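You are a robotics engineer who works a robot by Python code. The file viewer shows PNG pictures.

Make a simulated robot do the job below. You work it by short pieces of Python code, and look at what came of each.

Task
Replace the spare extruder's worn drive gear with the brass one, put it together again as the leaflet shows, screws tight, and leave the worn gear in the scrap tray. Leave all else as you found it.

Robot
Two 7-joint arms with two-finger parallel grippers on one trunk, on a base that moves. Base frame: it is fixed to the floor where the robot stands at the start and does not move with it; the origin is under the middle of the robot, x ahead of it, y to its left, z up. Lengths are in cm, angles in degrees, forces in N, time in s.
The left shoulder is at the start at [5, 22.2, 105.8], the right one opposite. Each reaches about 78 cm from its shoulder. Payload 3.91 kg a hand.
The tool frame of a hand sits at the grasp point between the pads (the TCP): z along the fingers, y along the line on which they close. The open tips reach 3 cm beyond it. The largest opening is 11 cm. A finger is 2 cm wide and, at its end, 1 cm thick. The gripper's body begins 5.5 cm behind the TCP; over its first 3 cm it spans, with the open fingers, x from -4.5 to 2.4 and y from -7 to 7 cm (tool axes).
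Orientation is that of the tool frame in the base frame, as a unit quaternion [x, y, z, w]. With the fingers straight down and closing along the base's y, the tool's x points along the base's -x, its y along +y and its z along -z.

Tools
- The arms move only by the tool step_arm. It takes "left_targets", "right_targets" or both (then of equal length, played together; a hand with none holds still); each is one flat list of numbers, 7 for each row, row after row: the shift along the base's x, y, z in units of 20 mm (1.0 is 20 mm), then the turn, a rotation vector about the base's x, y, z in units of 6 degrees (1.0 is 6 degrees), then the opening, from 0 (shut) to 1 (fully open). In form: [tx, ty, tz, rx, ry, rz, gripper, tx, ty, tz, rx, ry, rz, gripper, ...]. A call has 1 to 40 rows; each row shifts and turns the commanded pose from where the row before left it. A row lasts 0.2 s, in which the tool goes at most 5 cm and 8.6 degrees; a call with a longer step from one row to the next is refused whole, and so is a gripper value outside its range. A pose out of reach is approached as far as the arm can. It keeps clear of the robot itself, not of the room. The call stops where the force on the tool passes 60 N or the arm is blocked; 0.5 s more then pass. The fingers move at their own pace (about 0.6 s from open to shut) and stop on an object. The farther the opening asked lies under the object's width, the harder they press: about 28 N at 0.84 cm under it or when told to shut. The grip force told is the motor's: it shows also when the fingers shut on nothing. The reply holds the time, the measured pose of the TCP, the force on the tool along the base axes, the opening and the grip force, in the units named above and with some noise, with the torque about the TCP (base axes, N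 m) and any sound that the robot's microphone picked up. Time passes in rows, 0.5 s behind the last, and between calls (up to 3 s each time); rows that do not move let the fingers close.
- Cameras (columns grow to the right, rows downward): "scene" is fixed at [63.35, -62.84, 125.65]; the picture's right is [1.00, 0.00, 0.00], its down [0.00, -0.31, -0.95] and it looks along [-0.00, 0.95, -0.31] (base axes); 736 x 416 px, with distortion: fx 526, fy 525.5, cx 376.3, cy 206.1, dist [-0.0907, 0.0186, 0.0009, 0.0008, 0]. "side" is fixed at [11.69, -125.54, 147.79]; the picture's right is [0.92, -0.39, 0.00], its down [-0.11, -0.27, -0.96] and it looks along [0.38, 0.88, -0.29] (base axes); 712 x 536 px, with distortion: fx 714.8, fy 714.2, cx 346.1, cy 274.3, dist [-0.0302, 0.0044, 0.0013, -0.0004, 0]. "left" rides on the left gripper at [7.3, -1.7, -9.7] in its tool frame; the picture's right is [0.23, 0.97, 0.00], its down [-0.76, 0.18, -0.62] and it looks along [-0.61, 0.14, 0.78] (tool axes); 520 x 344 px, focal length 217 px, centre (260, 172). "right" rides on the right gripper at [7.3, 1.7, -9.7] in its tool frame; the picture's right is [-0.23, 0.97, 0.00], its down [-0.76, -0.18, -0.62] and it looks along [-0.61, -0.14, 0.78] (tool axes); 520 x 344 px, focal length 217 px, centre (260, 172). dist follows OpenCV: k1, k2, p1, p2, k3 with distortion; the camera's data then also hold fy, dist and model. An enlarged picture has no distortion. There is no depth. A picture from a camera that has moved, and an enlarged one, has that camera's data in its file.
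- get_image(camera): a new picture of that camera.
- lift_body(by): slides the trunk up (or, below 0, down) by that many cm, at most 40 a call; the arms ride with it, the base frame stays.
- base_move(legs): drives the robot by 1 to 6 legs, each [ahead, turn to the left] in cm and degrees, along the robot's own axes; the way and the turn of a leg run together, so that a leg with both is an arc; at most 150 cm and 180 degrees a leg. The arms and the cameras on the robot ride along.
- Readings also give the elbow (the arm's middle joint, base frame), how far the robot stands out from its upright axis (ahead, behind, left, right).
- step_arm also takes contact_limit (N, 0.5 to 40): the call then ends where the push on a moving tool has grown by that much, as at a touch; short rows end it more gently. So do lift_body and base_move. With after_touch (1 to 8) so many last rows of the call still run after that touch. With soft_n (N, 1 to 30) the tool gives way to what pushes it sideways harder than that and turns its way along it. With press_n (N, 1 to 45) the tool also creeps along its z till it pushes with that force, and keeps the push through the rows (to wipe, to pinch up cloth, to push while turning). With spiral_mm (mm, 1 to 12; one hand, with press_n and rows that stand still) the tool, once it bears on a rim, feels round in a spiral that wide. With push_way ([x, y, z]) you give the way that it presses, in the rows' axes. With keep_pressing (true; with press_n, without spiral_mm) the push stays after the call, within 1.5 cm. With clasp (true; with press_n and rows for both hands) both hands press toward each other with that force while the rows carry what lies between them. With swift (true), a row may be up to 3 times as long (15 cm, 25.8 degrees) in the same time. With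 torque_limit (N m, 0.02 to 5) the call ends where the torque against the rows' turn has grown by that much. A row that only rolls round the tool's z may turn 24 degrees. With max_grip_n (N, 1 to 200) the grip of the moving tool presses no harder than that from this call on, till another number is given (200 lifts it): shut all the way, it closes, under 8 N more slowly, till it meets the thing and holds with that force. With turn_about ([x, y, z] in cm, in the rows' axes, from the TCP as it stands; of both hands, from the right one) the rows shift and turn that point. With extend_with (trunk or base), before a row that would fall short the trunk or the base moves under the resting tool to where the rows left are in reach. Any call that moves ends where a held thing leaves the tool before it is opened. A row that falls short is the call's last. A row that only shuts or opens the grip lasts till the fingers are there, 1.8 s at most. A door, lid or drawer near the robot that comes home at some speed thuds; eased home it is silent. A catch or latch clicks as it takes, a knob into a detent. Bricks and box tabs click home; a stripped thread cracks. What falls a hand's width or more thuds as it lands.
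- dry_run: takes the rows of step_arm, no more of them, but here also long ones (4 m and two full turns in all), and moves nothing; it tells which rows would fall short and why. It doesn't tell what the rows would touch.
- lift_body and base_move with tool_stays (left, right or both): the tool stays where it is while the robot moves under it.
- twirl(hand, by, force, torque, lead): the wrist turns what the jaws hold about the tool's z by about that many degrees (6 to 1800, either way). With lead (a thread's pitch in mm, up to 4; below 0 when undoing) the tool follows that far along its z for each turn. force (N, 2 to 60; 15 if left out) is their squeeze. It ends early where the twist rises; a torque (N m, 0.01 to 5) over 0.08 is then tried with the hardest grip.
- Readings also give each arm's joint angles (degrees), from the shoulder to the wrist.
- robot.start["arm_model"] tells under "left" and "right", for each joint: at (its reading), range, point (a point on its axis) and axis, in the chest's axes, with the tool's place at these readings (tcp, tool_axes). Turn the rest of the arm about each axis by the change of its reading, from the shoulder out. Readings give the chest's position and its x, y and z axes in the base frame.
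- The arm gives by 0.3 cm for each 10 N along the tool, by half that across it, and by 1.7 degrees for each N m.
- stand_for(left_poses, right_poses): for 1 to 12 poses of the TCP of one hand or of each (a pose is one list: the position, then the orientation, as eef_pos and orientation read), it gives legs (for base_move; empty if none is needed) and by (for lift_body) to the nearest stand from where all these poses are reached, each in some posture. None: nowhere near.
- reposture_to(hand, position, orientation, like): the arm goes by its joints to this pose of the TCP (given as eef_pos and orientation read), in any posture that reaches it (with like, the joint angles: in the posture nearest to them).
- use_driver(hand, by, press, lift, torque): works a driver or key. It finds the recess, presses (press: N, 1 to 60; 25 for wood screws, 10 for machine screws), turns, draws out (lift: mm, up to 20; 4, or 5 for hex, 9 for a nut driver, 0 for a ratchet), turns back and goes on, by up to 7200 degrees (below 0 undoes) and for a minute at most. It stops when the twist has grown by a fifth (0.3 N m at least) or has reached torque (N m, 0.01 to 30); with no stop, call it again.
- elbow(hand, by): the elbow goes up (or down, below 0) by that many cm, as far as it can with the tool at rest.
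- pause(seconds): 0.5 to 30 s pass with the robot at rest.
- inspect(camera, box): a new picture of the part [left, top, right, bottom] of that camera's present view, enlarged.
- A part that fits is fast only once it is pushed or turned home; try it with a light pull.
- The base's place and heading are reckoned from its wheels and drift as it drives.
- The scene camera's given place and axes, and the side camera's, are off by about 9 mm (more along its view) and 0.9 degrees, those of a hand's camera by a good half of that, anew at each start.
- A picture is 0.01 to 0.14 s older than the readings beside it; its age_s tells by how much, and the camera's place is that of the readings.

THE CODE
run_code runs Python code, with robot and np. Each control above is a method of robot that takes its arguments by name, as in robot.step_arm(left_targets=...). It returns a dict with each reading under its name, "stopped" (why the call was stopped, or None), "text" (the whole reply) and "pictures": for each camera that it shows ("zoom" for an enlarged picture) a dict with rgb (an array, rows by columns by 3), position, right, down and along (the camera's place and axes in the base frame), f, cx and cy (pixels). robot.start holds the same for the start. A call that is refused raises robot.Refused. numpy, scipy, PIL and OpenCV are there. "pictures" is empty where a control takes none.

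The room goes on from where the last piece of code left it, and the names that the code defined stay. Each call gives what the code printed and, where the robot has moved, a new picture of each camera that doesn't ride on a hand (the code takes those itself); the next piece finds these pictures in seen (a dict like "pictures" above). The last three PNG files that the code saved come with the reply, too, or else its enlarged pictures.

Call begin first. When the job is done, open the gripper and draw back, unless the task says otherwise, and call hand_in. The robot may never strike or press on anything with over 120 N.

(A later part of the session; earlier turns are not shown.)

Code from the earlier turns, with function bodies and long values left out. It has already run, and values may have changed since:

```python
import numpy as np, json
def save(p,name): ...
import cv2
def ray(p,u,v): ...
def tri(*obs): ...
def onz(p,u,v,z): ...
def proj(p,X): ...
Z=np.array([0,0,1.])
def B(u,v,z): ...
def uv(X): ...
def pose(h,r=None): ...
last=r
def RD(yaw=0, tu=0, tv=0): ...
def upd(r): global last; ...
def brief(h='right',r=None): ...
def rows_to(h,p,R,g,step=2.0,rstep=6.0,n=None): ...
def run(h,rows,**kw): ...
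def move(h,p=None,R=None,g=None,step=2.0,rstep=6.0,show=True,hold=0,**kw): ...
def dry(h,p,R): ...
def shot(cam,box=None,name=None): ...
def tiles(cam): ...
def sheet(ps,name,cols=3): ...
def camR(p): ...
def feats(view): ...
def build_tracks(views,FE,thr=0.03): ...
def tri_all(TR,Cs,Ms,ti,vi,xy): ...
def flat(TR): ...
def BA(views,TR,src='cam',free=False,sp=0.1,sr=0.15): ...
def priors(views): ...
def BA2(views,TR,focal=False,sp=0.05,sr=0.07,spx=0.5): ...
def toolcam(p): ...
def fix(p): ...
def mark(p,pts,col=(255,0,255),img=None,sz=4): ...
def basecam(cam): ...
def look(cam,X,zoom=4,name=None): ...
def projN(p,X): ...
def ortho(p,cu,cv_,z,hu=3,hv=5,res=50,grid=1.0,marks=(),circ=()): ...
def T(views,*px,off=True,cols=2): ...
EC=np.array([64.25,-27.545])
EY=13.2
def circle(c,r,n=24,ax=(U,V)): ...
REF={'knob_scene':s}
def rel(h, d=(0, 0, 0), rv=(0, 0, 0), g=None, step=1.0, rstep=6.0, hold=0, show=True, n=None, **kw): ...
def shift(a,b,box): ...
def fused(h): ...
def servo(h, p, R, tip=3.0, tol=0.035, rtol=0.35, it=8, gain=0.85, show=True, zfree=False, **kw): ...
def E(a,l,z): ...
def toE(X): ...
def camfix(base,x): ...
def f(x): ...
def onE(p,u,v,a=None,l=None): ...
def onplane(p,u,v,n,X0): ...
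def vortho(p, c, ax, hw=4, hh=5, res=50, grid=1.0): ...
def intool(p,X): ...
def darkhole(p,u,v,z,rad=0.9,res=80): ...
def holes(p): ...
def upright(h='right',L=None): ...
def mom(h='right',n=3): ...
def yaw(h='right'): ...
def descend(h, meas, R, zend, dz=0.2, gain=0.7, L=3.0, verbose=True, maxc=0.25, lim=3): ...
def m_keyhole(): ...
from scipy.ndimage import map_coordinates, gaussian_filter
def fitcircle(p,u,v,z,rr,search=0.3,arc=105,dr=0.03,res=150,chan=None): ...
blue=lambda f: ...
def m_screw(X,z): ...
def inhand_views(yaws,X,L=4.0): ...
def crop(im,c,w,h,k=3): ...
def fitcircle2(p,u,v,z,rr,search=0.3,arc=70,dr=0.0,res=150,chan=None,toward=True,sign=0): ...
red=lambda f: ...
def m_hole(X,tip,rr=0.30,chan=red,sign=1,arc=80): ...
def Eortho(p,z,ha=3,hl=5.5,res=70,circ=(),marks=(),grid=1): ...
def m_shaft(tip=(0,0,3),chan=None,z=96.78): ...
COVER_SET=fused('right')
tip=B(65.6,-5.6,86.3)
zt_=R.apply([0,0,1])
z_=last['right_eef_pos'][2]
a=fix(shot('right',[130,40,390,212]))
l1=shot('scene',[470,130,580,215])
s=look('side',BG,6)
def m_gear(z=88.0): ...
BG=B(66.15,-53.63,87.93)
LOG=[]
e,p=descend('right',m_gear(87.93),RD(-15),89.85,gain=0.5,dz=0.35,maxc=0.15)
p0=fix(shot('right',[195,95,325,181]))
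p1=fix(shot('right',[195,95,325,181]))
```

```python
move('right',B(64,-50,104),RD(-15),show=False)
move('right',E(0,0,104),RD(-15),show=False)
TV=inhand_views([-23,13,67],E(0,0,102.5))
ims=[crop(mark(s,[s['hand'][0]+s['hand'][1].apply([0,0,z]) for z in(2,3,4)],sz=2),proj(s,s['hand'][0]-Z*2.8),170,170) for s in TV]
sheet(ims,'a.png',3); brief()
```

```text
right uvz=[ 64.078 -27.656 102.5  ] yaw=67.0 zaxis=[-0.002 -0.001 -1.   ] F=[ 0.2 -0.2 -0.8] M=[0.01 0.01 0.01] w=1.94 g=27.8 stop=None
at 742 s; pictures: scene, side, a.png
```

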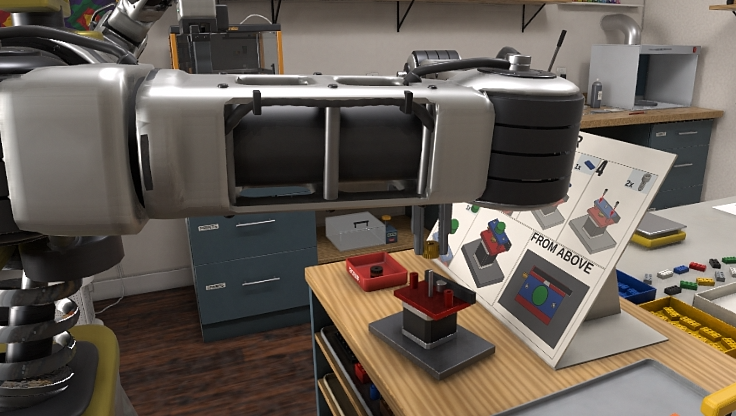

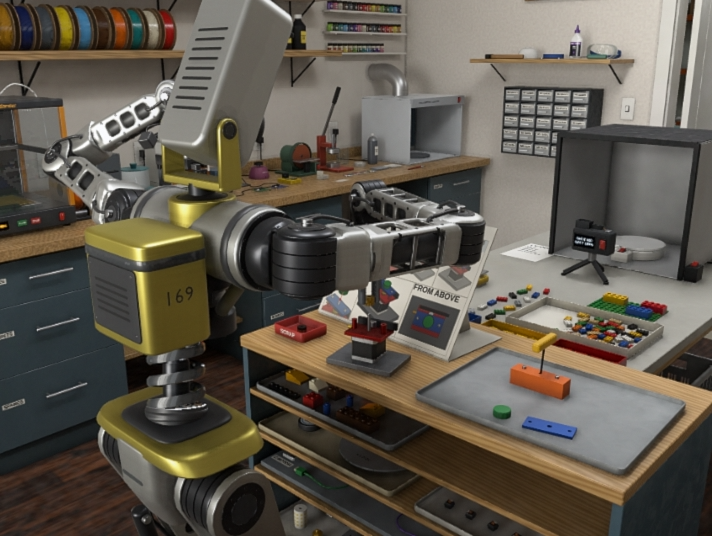

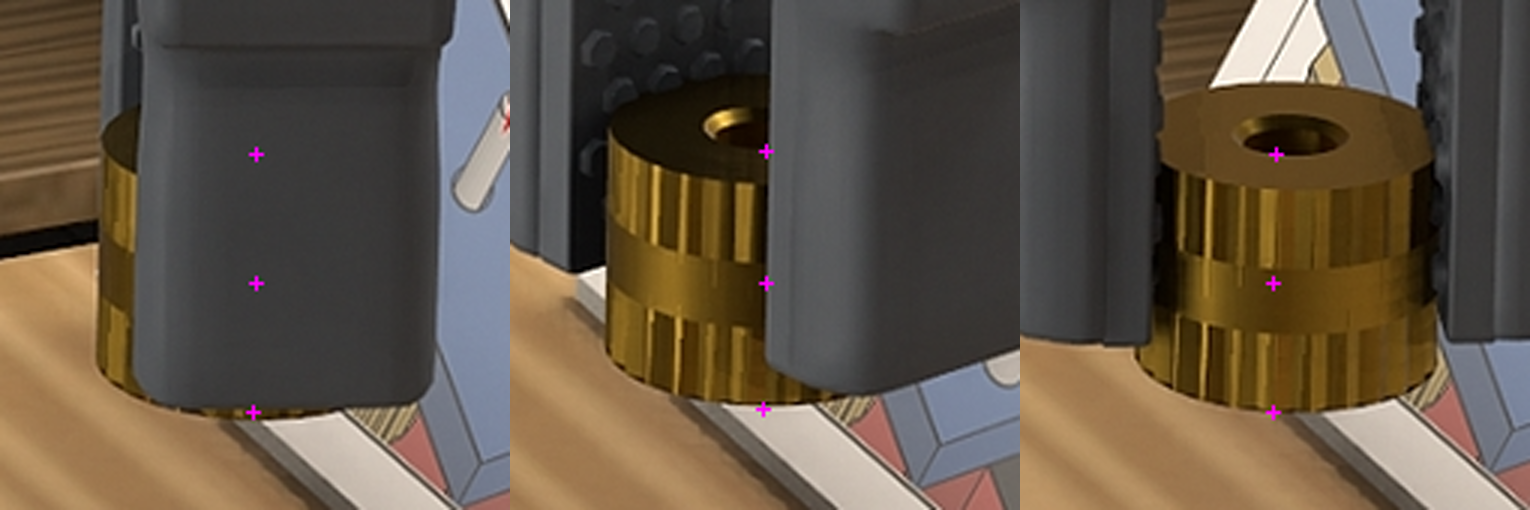

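```python
def tcam(p):
    # camera in a frame where (u,v,z)=(-x,y,-z) of the tool
    q=toolcam(p); M=lambda w:B(-w[0],w[1],-w[2])
    q=dict(q); q.update(position=M(q['position']),right=M(q['right']),down=M(q['down']),along=M(q['along'])); return q
move('right',E(0,0,102.6),RD(EY),hold=1)
p1=shot('right',[208,110,312,179]); q=tcam(p1)
for zt in(1.75,1.85,1.95):
    c,r_,sc_=fitcircle(q,0,0,-zt,1.09,dr=0.05,arc=50,chan=blue,res=100); c2,r2,_=fitcircle(q,0,0,-zt,0.42,dr=0.03,arc=180); print(zt,c,r_,c2,r2)
p=look('right',E(0,0,95.2),3)
sheet([ortho(q,0,0,-1.85,1.5,1.5,114,grid=0.5,circ=[(*c,r_)]),p,Eortho(p,95.18,res=47,circ=[(0,3.4,0.6),(0,-3.4,0.6)])],'a.png',3)
```

```text
right uvz=[ 64.287 -27.419 102.66 ] yaw=13.1 zaxis=[-0.004  0.    -1.   ] F=[ 0.2  1.1 -0.2] M=[-0.03 -0.04 -0.02] w=1.94 g=27.6 stop=None 
1.75 [-0.145  0.01 ] 1.11 [-0.125  0.01 ] 0.41000000000000003
1.85 [-0.06 -0.01] 1.1 [-0.065 -0.005] 0.42000000000000004
1.95 [-0.005 -0.02 ] 1.12 [ 0.   -0.02] 0.42
at 745 s; pictures: scene, side, a.png
```

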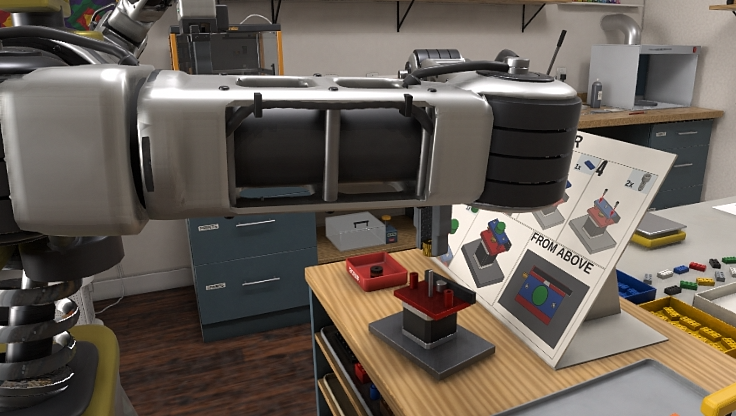

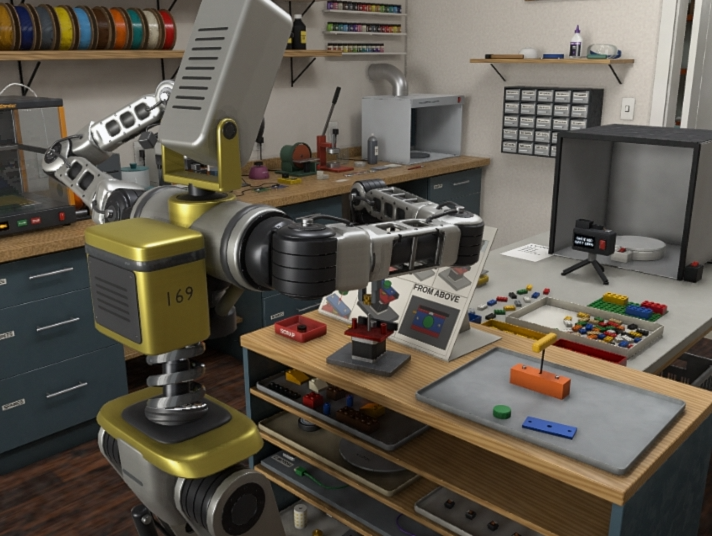

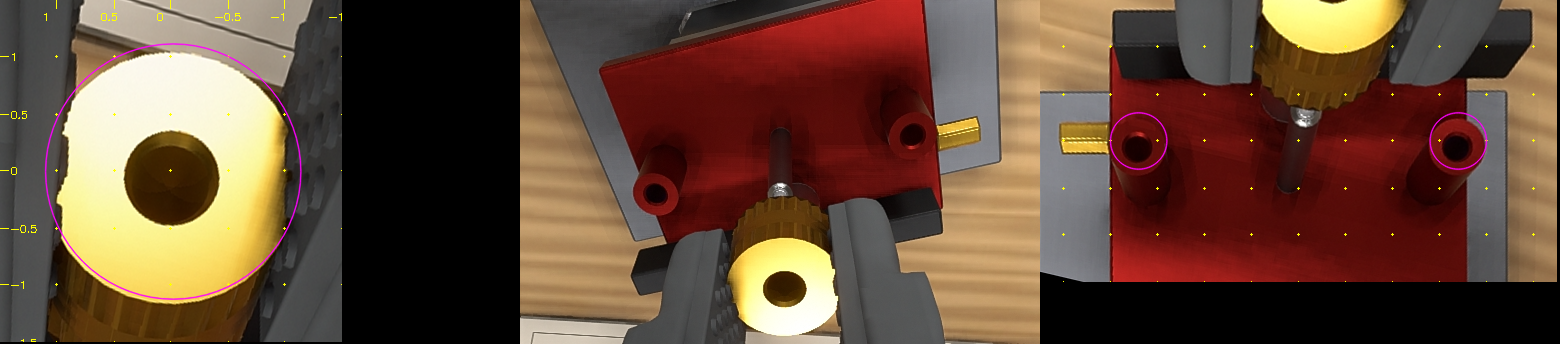

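```python
PZ=95.18
def posts(p,rr=0.6):
    out=[]
    for l in(3.4,-3.4):
        c,r_,sc_=fitcircle(p,*uv(E(-0.05,l,0))[:2],PZ,rr,arc=150,dr=0.03,search=0.26,res=100); out.append((c,r_))
    return out
def m_posts(tip):
    def f():
        p=look('right',E(0,0,PZ),3.3); (a,ra),(b,rb)=posts(p); m=B(*(a+b)/2,PZ)
        tp=p['tcp2']+p['R2'].apply(tip)
        LOG.append(ortho(p,*EC,PZ,1.8,4.4,58,grid=0,circ=[(*a,ra),(*b,rb)],marks=[uv(tp)[:2]])); print('    d',round(np.linalg.norm(a-b),3),toE(m)[:2])
        return m-tp,p
    return f
GT=np.array([0.07,0,3.55]); LOG=[]
e,p=descend('right',m_posts(GT),RD(EY),96.87+3.55+0.2,gain=0.5,dz=0.2,maxc=0.15,L=3.55)
s=look('scene',E(0,0,96.5),6)
sheet(LOG[-6:],'a.png',3); sheet([p,s],'b.png',2)
```

```text
d 6.814 [-0.139  0.036]
 z=102.69 err=[-0.072 -0.101] tilt=[-0.01 -0.19  0.06]
    d 6.796 [-0.053 -0.002]
 z=102.42 err=[ 0.064 -0.048] tilt=[-0.04 -0.12  0.01]
    d 6.745 [-0.039  0.103]
 z=102.09 err=[-0.075 -0.009] tilt=[-0.02 -0.18 -0.01]
    d 6.77 [-0.078  0.109]
 z=101.99 err=[-0.043 -0.007] tilt=[-0.08 -0.12  0.02]
    d 6.787 [-0.096  0.121]
 z=101.80 err=[-0.034 -0.012] tilt=[-0.09 -0.19 -0.05]
    d 6.764 [-0.143  0.04 ]
 z=101.62 err=[-0.003  0.084] tilt=[-0.09 -0.09 -0.03]
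    d 6.755 [-0.066  0.073]
 z=101.33 err=[-0.084 -0.018] tilt=[-0.05 -0.16 -0.  ]
    d 6.765 [-0.086  0.032]
 z=101.12 err=[-0.019  0.063] tilt=[-0.   -0.04  0.01]
    d 6.754 [-0.057 -0.006]
 z=100.85 err=[-0.094 -0.009] tilt=[-0.02 -0.14  0.03]
    d 6.776 [-0.143  0.04 ]
 z=100.73 err=[ 0.115 -0.039] tilt=[-0.02 -0.04  0.02]
    d 6.76 [0.013 0.016]
 z=100.67 err=[-0.004 -0.001] tilt=[-0.07 -0.08 -0.01]
    d 6.759 [0.01  0.017]
 z=100.66 err=[-0.006 -0.001] tilt=[-0.07 -0.08 -0.01]
at 752 s; pictures: scene, side, a.png, b.png
```

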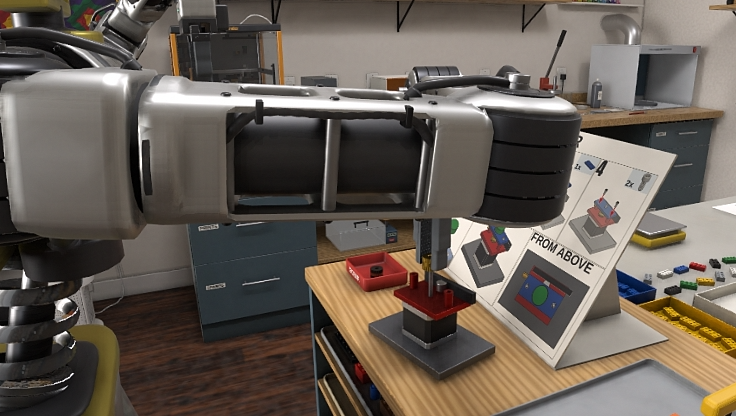

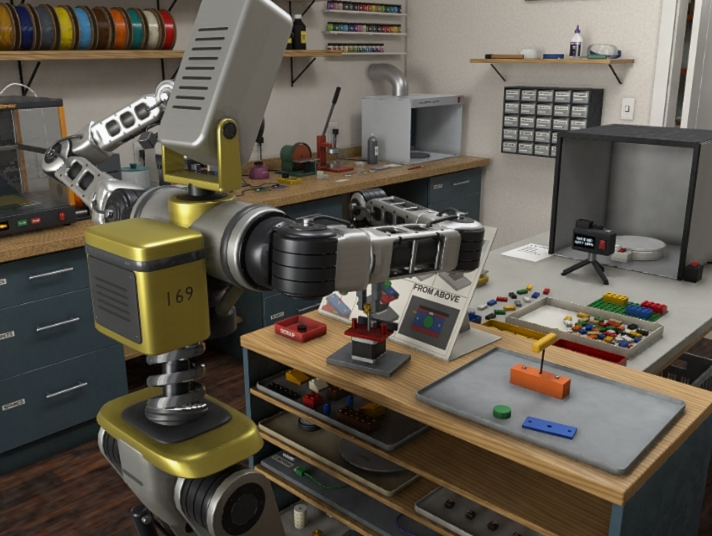

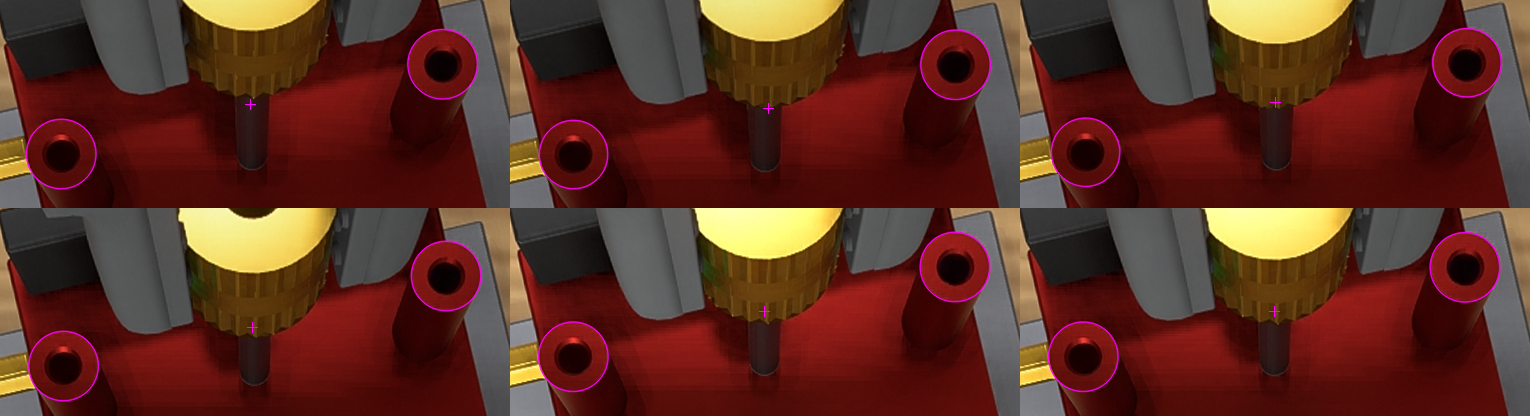

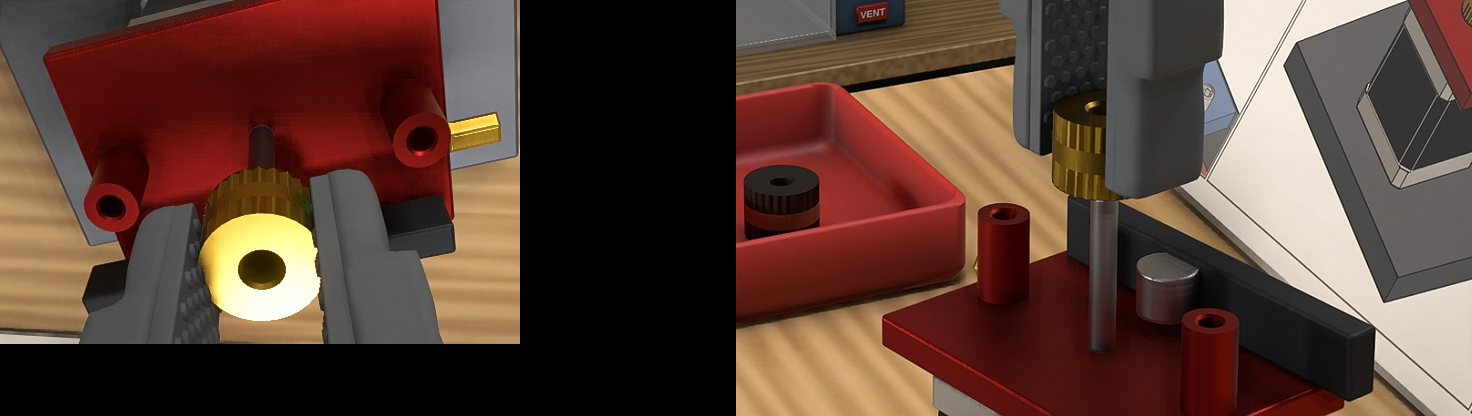

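```python
LOG=[]
e,p=descend('right',m_posts(GT),RD(EY),99.7,gain=0.3,dz=0.17,maxc=0.05,L=3.55,lim=3)
brief()
s=look('scene',E(0,0,96),6)
sheet([p,s],'b.png',2)
```

```text
d 6.759 [0.01  0.017]
 z=100.66 err=[-0.006 -0.001] tilt=[-0.07 -0.08 -0.01]
    d 6.741 [-0.109  0.068]
 z=100.35 err=[-0.028 -0.001] tilt=[-0.01 -0.13  0.09]
    d 6.772 [-0.103  0.071]
 z=100.30 err=[0.01  0.002] tilt=[-0.09 -0.13  0.03]
touch
right uvz=[ 64.232 -27.395 100.33 ] yaw=13.1 zaxis=[ 0.  0. -1.] F=[ 0.2 -0.4  0.3] M=[-0.02 -0.01 -0.01] w=1.94 g=28.1 stop=stopped in row 2 (right hand): the force on the tool changed by as much as was asked; the commanded pose now lies on the row's line, as far along as the tool got ["stopped in row 2 (right hand): the force on the tool changed by as much as was asked; the commanded pose now lies on the row's line, as far along as the tool got"]
right uvz=[ 64.232 -27.395 100.33 ] yaw=13.1 zaxis=[ 0.  0. -1.] F=[ 0.2 -0.4  0.3] M=[-0.02 -0.01 -0.01] w=1.94 g=28.1 stop=stopped in row 2 (right hand): the force on the tool changed by as much as was asked; the commanded pose now lies on the row's line, as far along as the tool got ["stopped in row 2 (right hand): the force on the tool changed by as much as was asked; the commanded pose now lies on the row's line, as far along as the tool got"]
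at 754 s; pictures: scene, side, b.png
```

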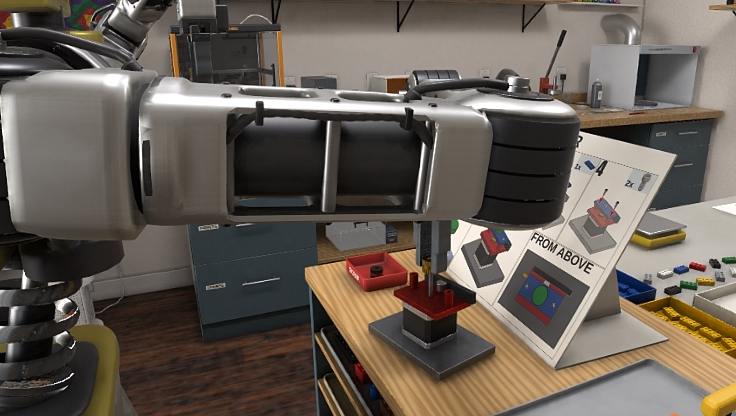

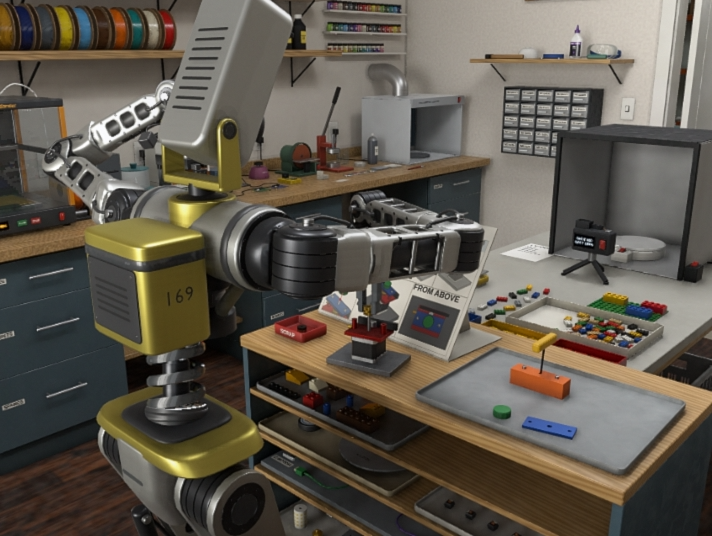

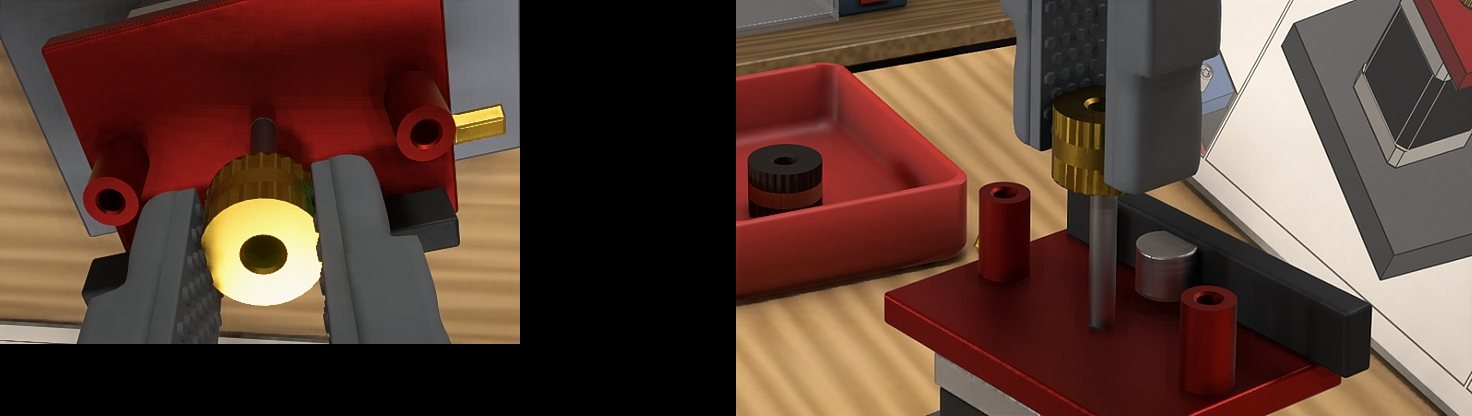

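```python
r=run('right',[[0]*6+[0.0]]*3,press_n=6,spiral_mm=2); brief()
s=look('scene',E(0,0,96),6); p=look('right',E(0,0,PZ),3.3)
sheet([p,s],'b.png',2)
```

```text
right uvz=[ 64.326 -27.609  96.64 ] yaw=13.4 zaxis=[ 0.005  0.014 -1.   ] F=[ 0.5 -0.6  3. ] M=[ 0.05 -0.04  0.02] w=1.94 g=27.8 stop=stopped in row 3 (right hand): it sank and bears again, or is held from two sides; the commanded pose is now the measured one ['the right tool went since the first touch: [0.03, -0.1, 0.01]', 'stopped in row 3 (right hand): it sank and bears again, or is held from two sides; the commanded pose is now the measured one']
at 763 s; pictures: scene, side, b.png
```

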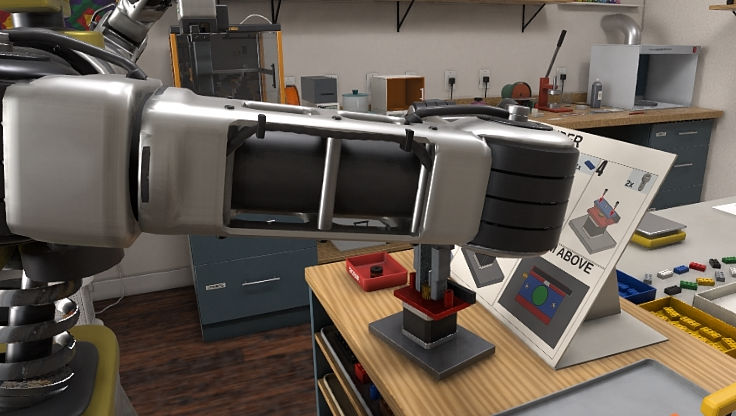

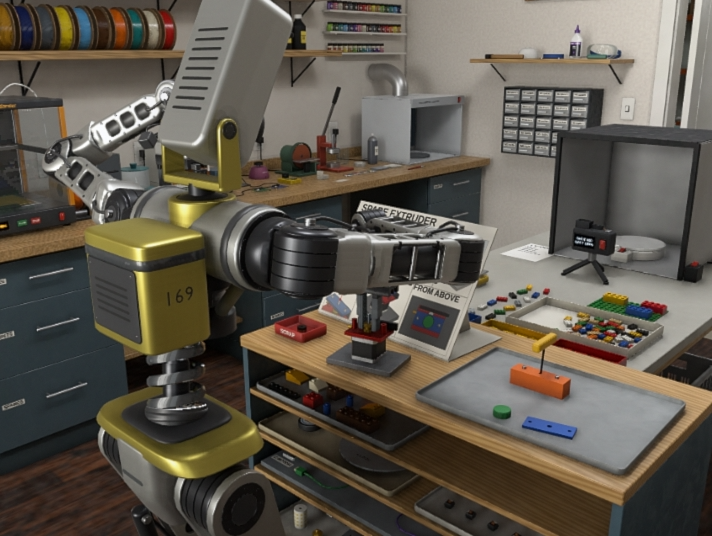

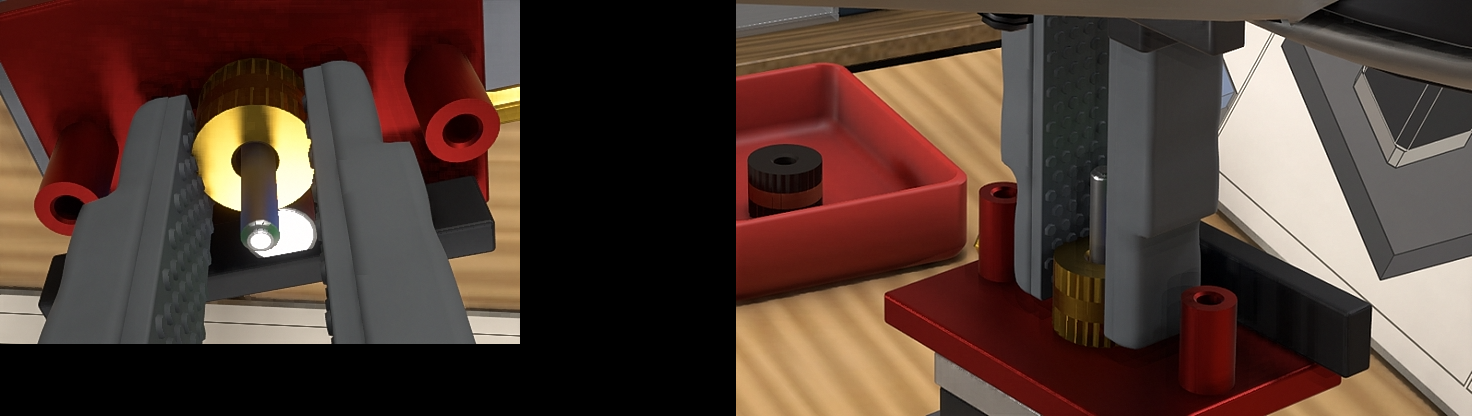

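```python
rel('right',g=0.26,hold=3)
rel('right',(0,0,5),step=0.5,contact_limit=5)
s=look('scene',E(0,0,94.5),6); p=look('right',E(0,0,PZ),3.3)
sheet([crop(REF['worn_scene']['rgb'],(368,230),260,260),crop(s['rgb'],(368,230),260,260)],'a.png',2); save(p,'b.png')
```

```text
right uvz=[ 64.225 -27.566  96.75 ] yaw=13.4 zaxis=[ 0.005  0.014 -1.   ] F=[ 0.2  0.6 -0.1] M=[ 0.03 -0.03  0.04] w=2.85 g=0.0 stop=None 
right uvz=[ 64.42  -27.746 101.46 ] yaw=13.4 zaxis=[ 0.005  0.014 -1.   ] F=[-0.1  0.3  0.2] M=[-0.03 -0.01 -0.05] w=2.85 g=0.0 stop=None
at 766 s; pictures: scene, side, a.png, b.png
```

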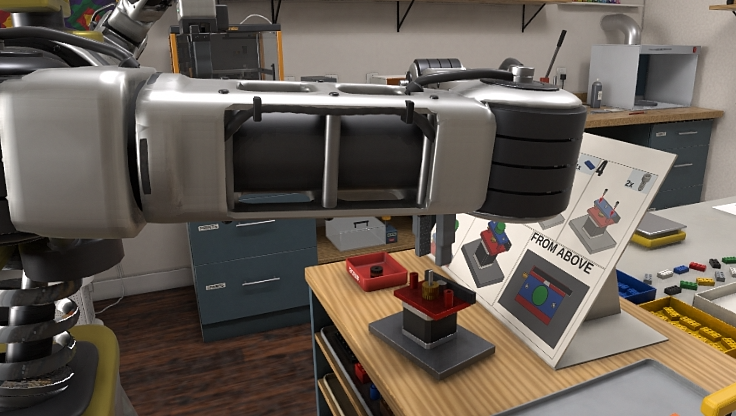

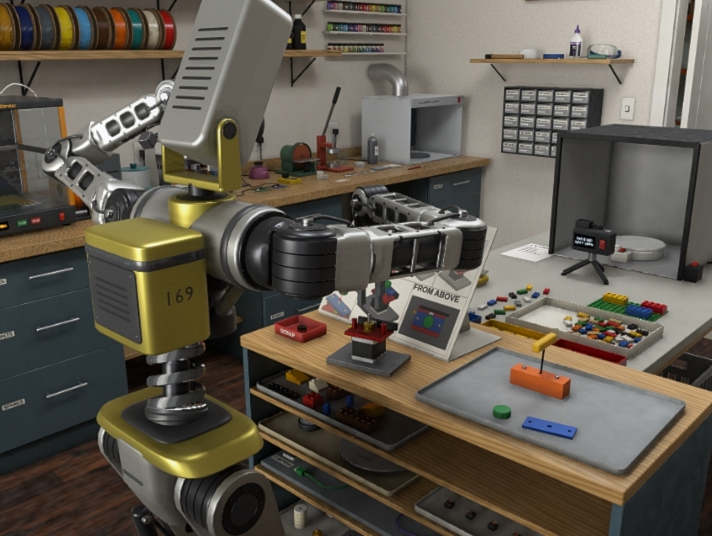

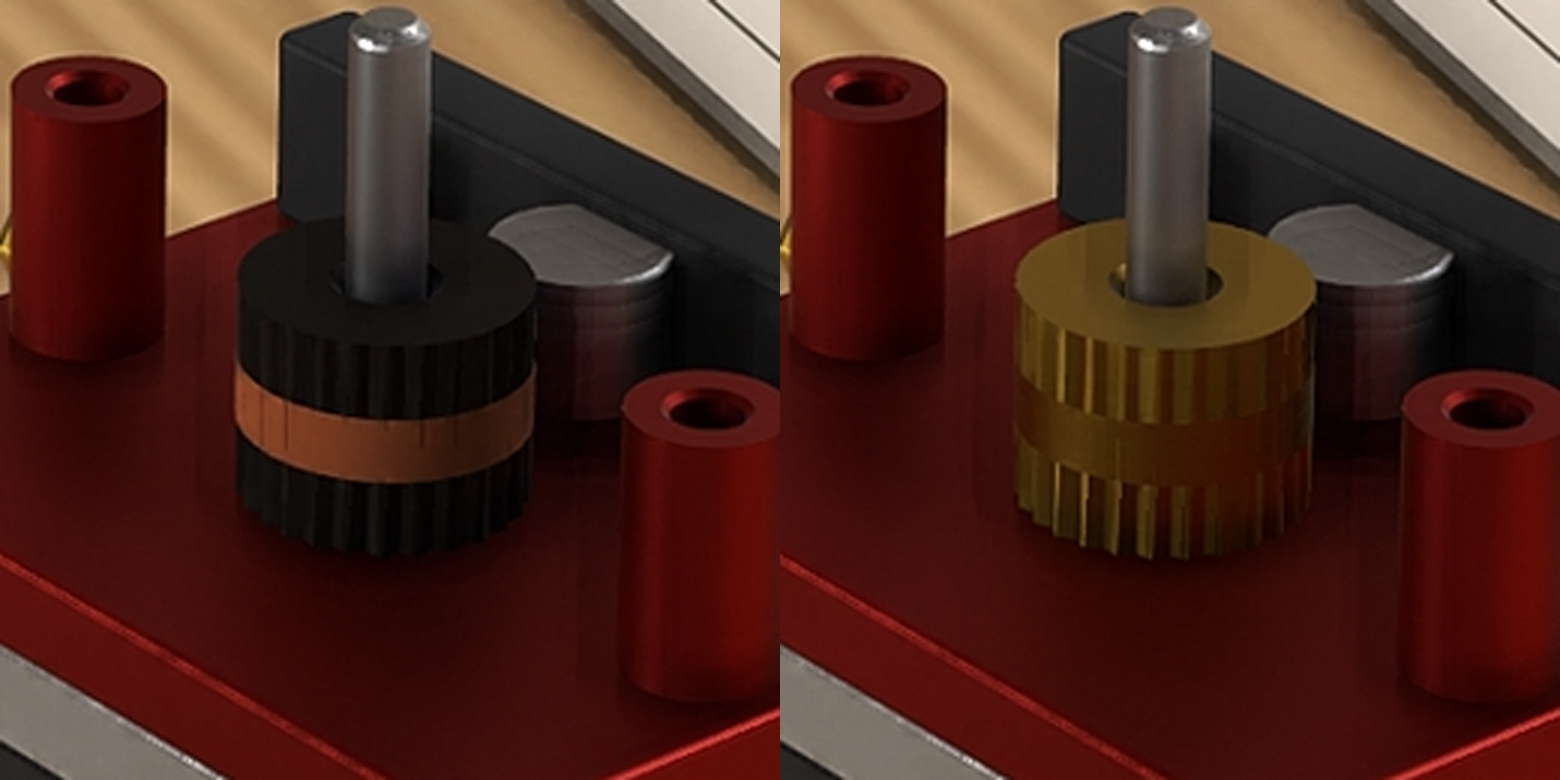

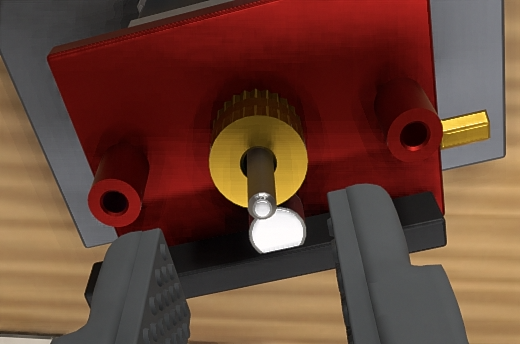

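```python
move('right',E(0,0,105),RD(EY-45),g=0.42,show=False)
CPp=uv(COVER_SET[0]); CZ=86.87
move('right',B(CPp[0],CPp[1],103),RD(EY-90),show=False)
move('right',B(CPp[0],CPp[1],92.3),RD(EY-90),step=1.5,hold=1)
lum=lambda f:f.mean(-1)
def cover_holes(p,c,z,yawdeg=EY):
    d=np.array([-np.sin(np.radians(yawdeg)),np.cos(np.radians(yawdeg))]); out=[]
    for l,rr in((3.4,0.33),(0,0.41),(-3.4,0.33)):
        out.append(fitcircle(p,*(np.array(c)+l*d),z,rr,arc=180,dr=0.03,search=0.3,res=100)[:2])
    return out
p=look('right',B(CPp[0],CPp[1],CZ),2.2)
hs=cover_holes(p,CPp[:2],CZ); print(hs)
sheet([p,ortho(p,*CPp[:2],CZ,3,5,57,circ=[(*c,r_) for c,r_ in hs],marks=[uv(p['tcp2'])[:2]])],'a.png',2)
d=hs[0][0]-hs[2][0]; print(np.linalg.norm(d),np.degrees(np.arctan2(-d[0],d[1])))
```

```text
right uvz=[ 63.306 -69.425  92.12 ] yaw=-76.8 zaxis=[ 0.001 -0.007 -1.   ] F=[-0.1 -0.6  0.1] M=[-0.01  0.04  0.01] w=4.65 g=0.0 stop=None 
[(array([ 62.611, -66.237]), np.float64(0.33000000000000007)), (array([ 63.392, -69.577]), np.float64(0.41000000000000003)), (array([ 64.184, -72.898]), np.float64(0.30000000000000004))]
6.843517981260266 13.286548734993467
at 775 s; pictures: scene, side, a.png
```

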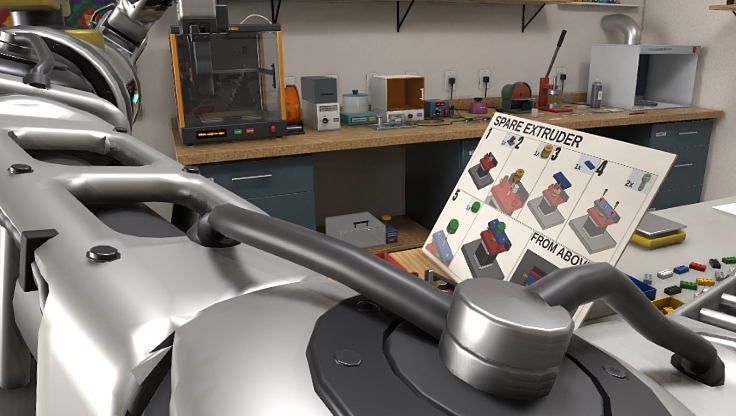

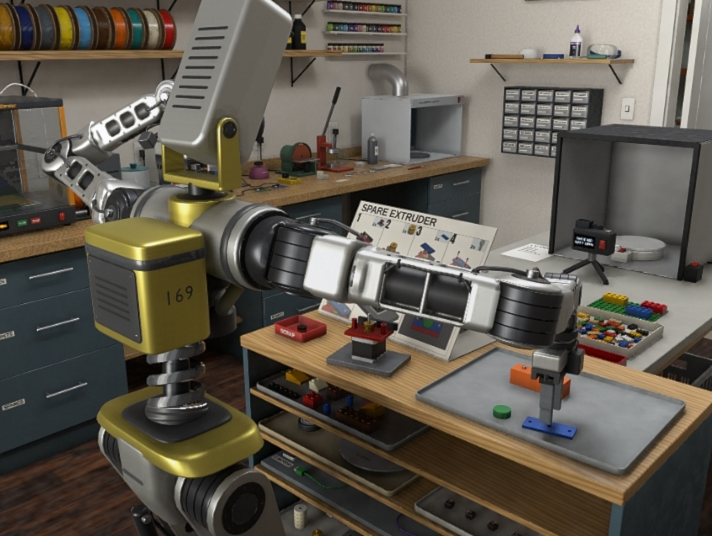

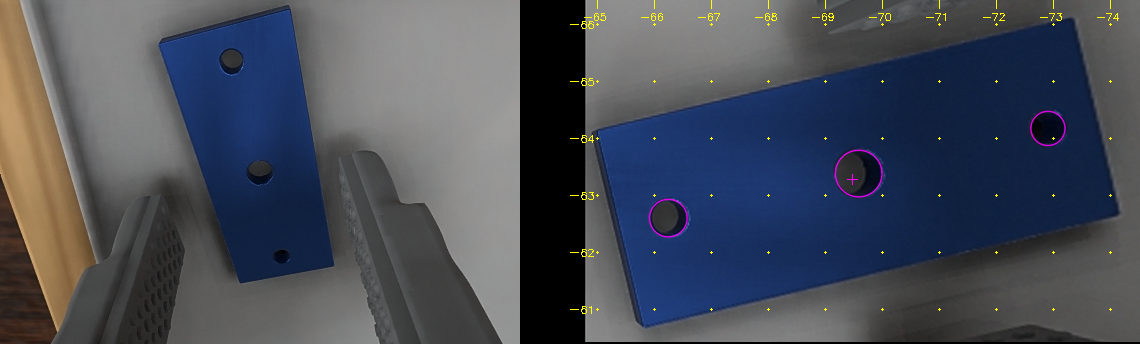

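```python
CC=hs[1][0]
def m_cover():
    p=look('right',B(*CC,CZ),4); c,r_,_=fitcircle(p,*CC,CZ,0.42,arc=180,dr=0.02,search=0.25,res=100)
    return B(*c,CZ)-(p['tcp2']+p['R2'].apply([0,0,2.6])),p
e,p=descend('right',m_cover,RD(13.3-90),89.55,gain=0.5,dz=0.3,maxc=0.12,lim=2.5)
brief()
rel('right',g=0.0,hold=3)
p0=fix(shot('right',[160,50,360,182]))
rel('right',(0,0,3),step=0.6,contact_limit=6)
p1=fix(shot('right',[160,50,360,182]))
sheet([REF['cover_hand'],p0,p1],'a.png',3)
for pp in(REF['cover_hand'],p1):
    q=tcam(pp); print([fitcircle(q,u_,0,-2.58,rr,arc=180,dr=0.03,res=100)[:2] for u_,rr in((-3.4,0.33),(0,0.42))])
```

```text
z=92.10 err=[ 0.105 -0.073] tilt=[ 0.44 -0.01  0.19]
 z=91.77 err=[-0.029  0.048] tilt=[ 0.3  -0.11  0.29]
 z=91.56 err=[ 0.019 -0.156] tilt=[ 0.32 -0.03  0.2 ]
 z=91.16 err=[-0.     0.124] tilt=[ 0.33 -0.04  0.3 ]
 z=91.00 err=[ 0.107 -0.042] tilt=[ 0.31 -0.06  0.13]
 z=90.61 err=[0.019 0.003] tilt=[ 0.38 -0.04  0.26]
 z=90.42 err=[ 0.012 -0.009] tilt=[ 0.38 -0.04  0.31]
 z=90.02 err=[ 0.003 -0.   ] tilt=[ 0.36 -0.01  0.29]
 z=89.67 err=[0.04 0.07] tilt=[0.39 0.   0.31]
 z=89.59 err=[0.022 0.047] tilt=[0.36 0.01 0.32]
right uvz=[ 63.346 -69.561  89.57 ] yaw=-77.1 zaxis=[ 0.001 -0.007 -1.   ] F=[ 0.  -0.4 -0.3] M=[ 0.02 -0.04  0.03] w=4.65 g=0.0 stop=None 
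right uvz=[ 63.346 -69.561  89.55 ] yaw=-77.1 zaxis=[ 0.001 -0.007 -1.   ] F=[-0.2 -0.2  0.2] M=[-0.04 -0.01  0.  ] w=3.52 g=28.4 stop=None 
right uvz=[ 63.4   -69.486  92.45 ] yaw=-77.1 zaxis=[ 0.001 -0.007 -1.   ] F=[ 0.5 -0.1  0. ] M=[-0.03  0.01  0.02] w=3.52 g=28.2 stop=None 
[(array([-3.435, -0.02 ]), np.float64(0.32000000000000006)), (array([ 0.045, -0.005]), np.float64(0.44000000000000006))]
[(array([-3.47 , -0.005]), np.float64(0.31000000000000005)), (array([-0.1  ,  0.025]), np.float64(0.41000000000000003))]
at 784 s; pictures: scene, side, a.png
```

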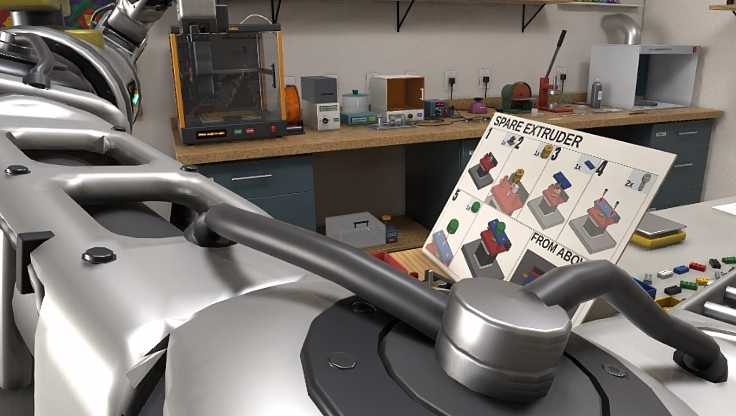

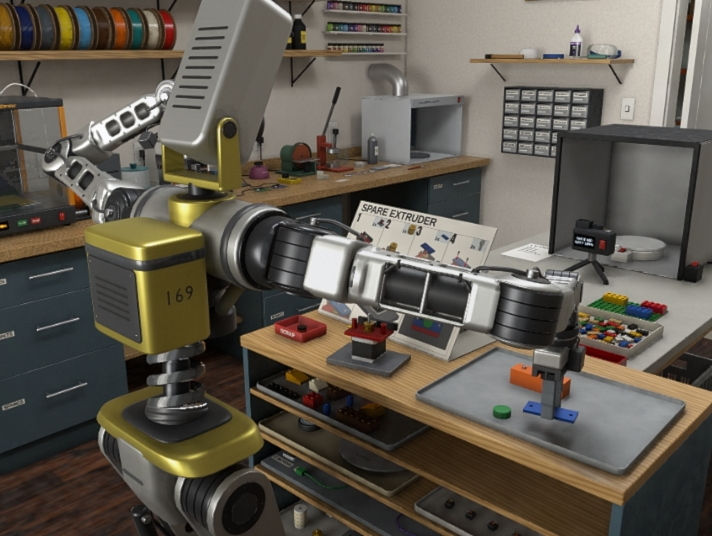

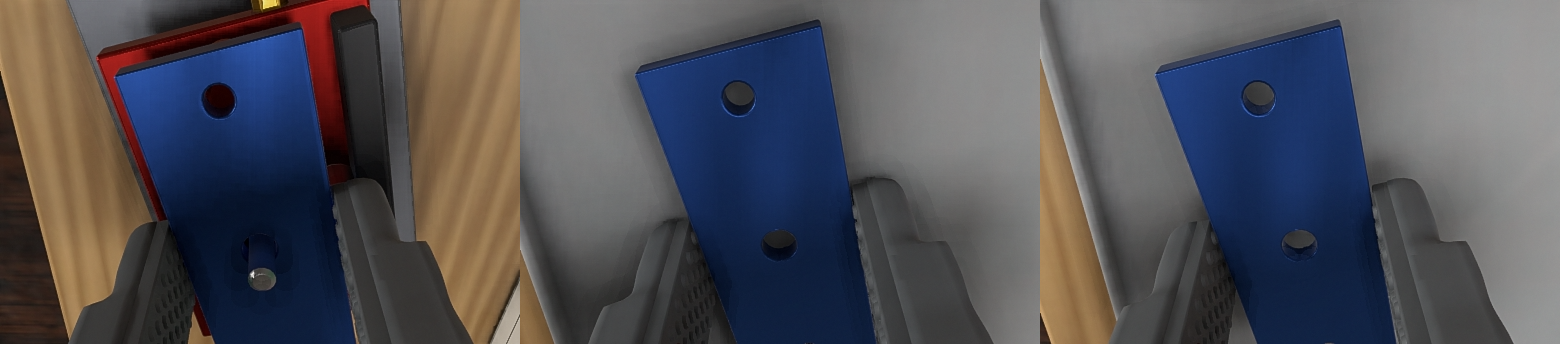

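```python
move('right',B(63.5,-68,104),RD(EY-90),show=False)
move('right',E(0,0,104),RD(EY-90),show=False)
move('right',E(0,0,102.3),RD(EY-90),step=0.8,hold=1)
p=look('right',E(0,1.5,94),2.6)
sheet([p,Eortho(p,93.2,ha=4,hl=6,res=60),Eortho(REF['cover_hand'],93.2,ha=4,hl=6,res=60)],'a.png',2)
```

```text
right uvz=[ 64.42 -27.54 102.26] yaw=-77.2 zaxis=[-0.001  0.004 -1.   ] F=[-0.3  0.  -1.3] M=[-0.01 -0.01  0.03] w=3.52 g=28.2 stop=None
at 791 s; pictures: scene, side, a.png
```

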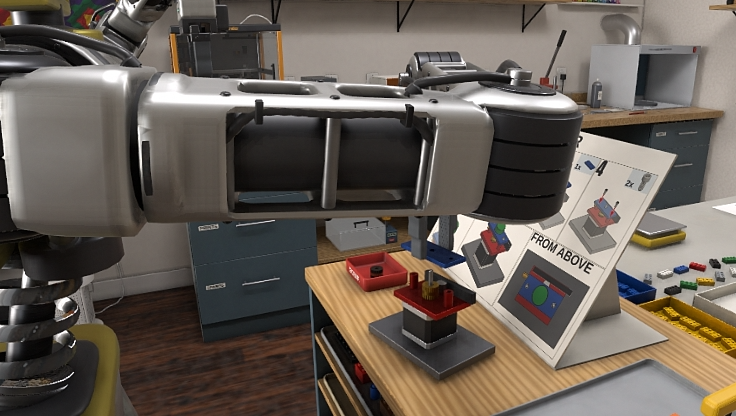

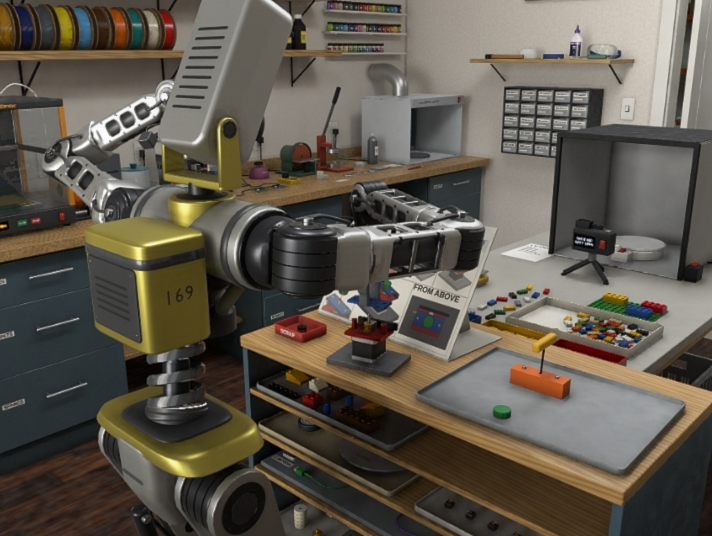

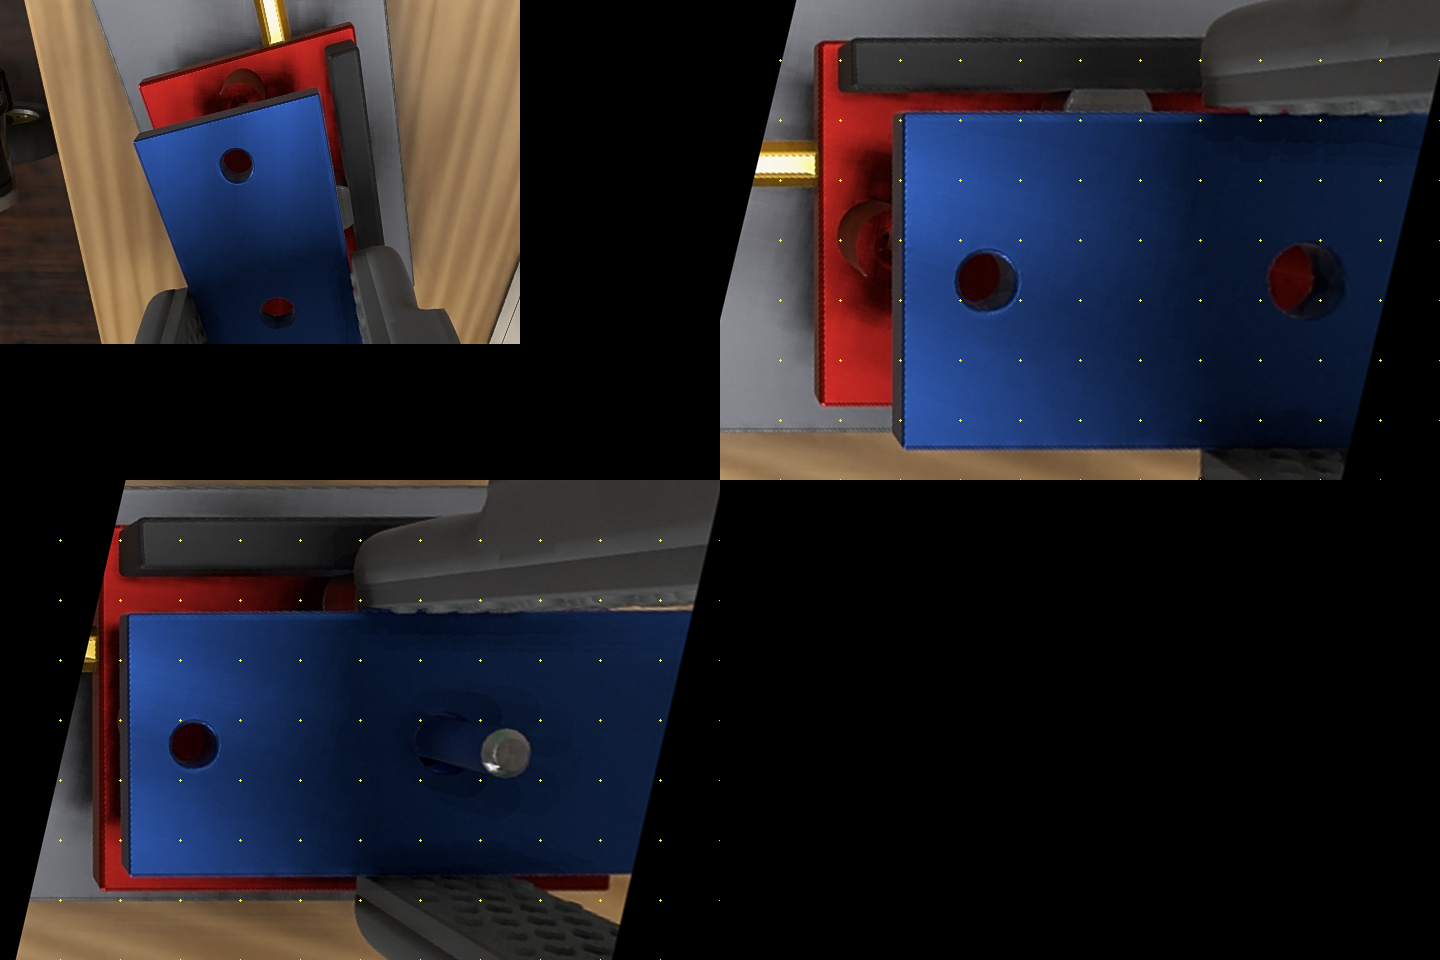

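```python
def Epatch(p,z,a0,l0,ha,hl,res=100):
    aa=a0+ha-(np.arange(int(round(2*ha*res)))+0.5)/res; ll=l0+hl-(np.arange(int(round(2*hl*res)))+0.5)/res
    X=E(0,0,z)+aa[:,None,None]*(E(1,0,0)-E(0,0,0))+ll[None,:,None]*(E(0,1,0)-E(0,0,0))
    m=(projN(p,X)-0.5).astype(np.float32)
    return cv2.remap(np.asarray(p['rgb']).astype(np.uint8),m[...,0],m[...,1],cv2.INTER_CUBIC)
def redcorner(p,show=False):
    im=Epatch(p,93.2,-2.7,4.2,0.6,0.6).astype(float); rd=gaussian_filter(np.clip(im[...,0]-np.maximum(im[...,1],im[...,2]),0,255),1.0)
    ga=-np.gradient(rd,axis=0); gl=np.gradient(rd,axis=1)
    # corner: strong horizontal edge to the right of it, strong vertical edge above it
    best=(-1,0,0)
    for y in range(35,110):
        for x in range(20,95):
            s=ga[y,x+4:x+24].mean()+gl[y-30:y-5,x].mean()
            if s>best[0]: best=(s,y,x)
    s,y,x=best
    im=im.astype(np.uint8).copy(); cv2.drawMarker(im,(x,y),(0,255,0),cv2.MARKER_CROSS,8,1); LOG.append(cv2.resize(im,None,fx=2,fy=2))
    return np.array([-2.7+0.6-(y+.5)/100,4.2+0.6-(x+.5)/100])
LOG=[]
pr=REF['cover_hand']; cs,_,_=fitcircle(pr,*EC,96.78,0.30,dr=0.02); sh=toE(B(*cs,0))[:2]; cr=redcorner(pr); CORN=cr-sh; print(sh,cr,CORN)
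def m_corner(tip):
    def f():
        p=look('right',E(-1,3.6,93.2),4); c=redcorner(p)-CORN
        return E(*c,95)-(p['tcp2']+p['R2'].apply(tip)),p
    return f
CT=np.array([0.02,0,3.2])
e,p=descend('right',m_corner(CT),RD(EY-90),96.87+3.2+0.2,gain=0.5,dz=0.22,maxc=0.15,L=3.2)
s=look('scene',E(0,0,96),6); p=look('right',E(0,1.5,96),2.6)
sheet(LOG,'a.png',6); sheet([p,s],'b.png',2)
```

```text
[-0.027 -0.004] [-2.855  4.255] [-2.828  4.259]
 z=102.24 err=[-0.154  0.018] tilt=[-0.2  -0.07  0.3 ]
 z=102.19 err=[-0.115 -0.016] tilt=[-0.14 -0.1   0.35]
 z=101.91 err=[-0.096 -0.027] tilt=[-0.15 -0.13  0.26]
 z=101.60 err=[-0.044  0.013] tilt=[-0.08 -0.07  0.3 ]
 z=101.36 err=[-0.054  0.003] tilt=[-0.04 -0.14  0.26]
 z=101.14 err=[-0.049  0.002] tilt=[-0.07 -0.06  0.25]
 z=100.88 err=[-0.107 -0.062] tilt=[-0.1  -0.15  0.28]
 z=100.79 err=[ 0.045 -0.028] tilt=[-0.05 -0.06  0.29]
 z=100.56 err=[ 0.034 -0.008] tilt=[-0.18 -0.06  0.32]
 z=100.28 err=[-0.064  0.032] tilt=[-0.07 -0.13  0.23]
at 796 s; pictures: scene, side, a.png, b.png
```

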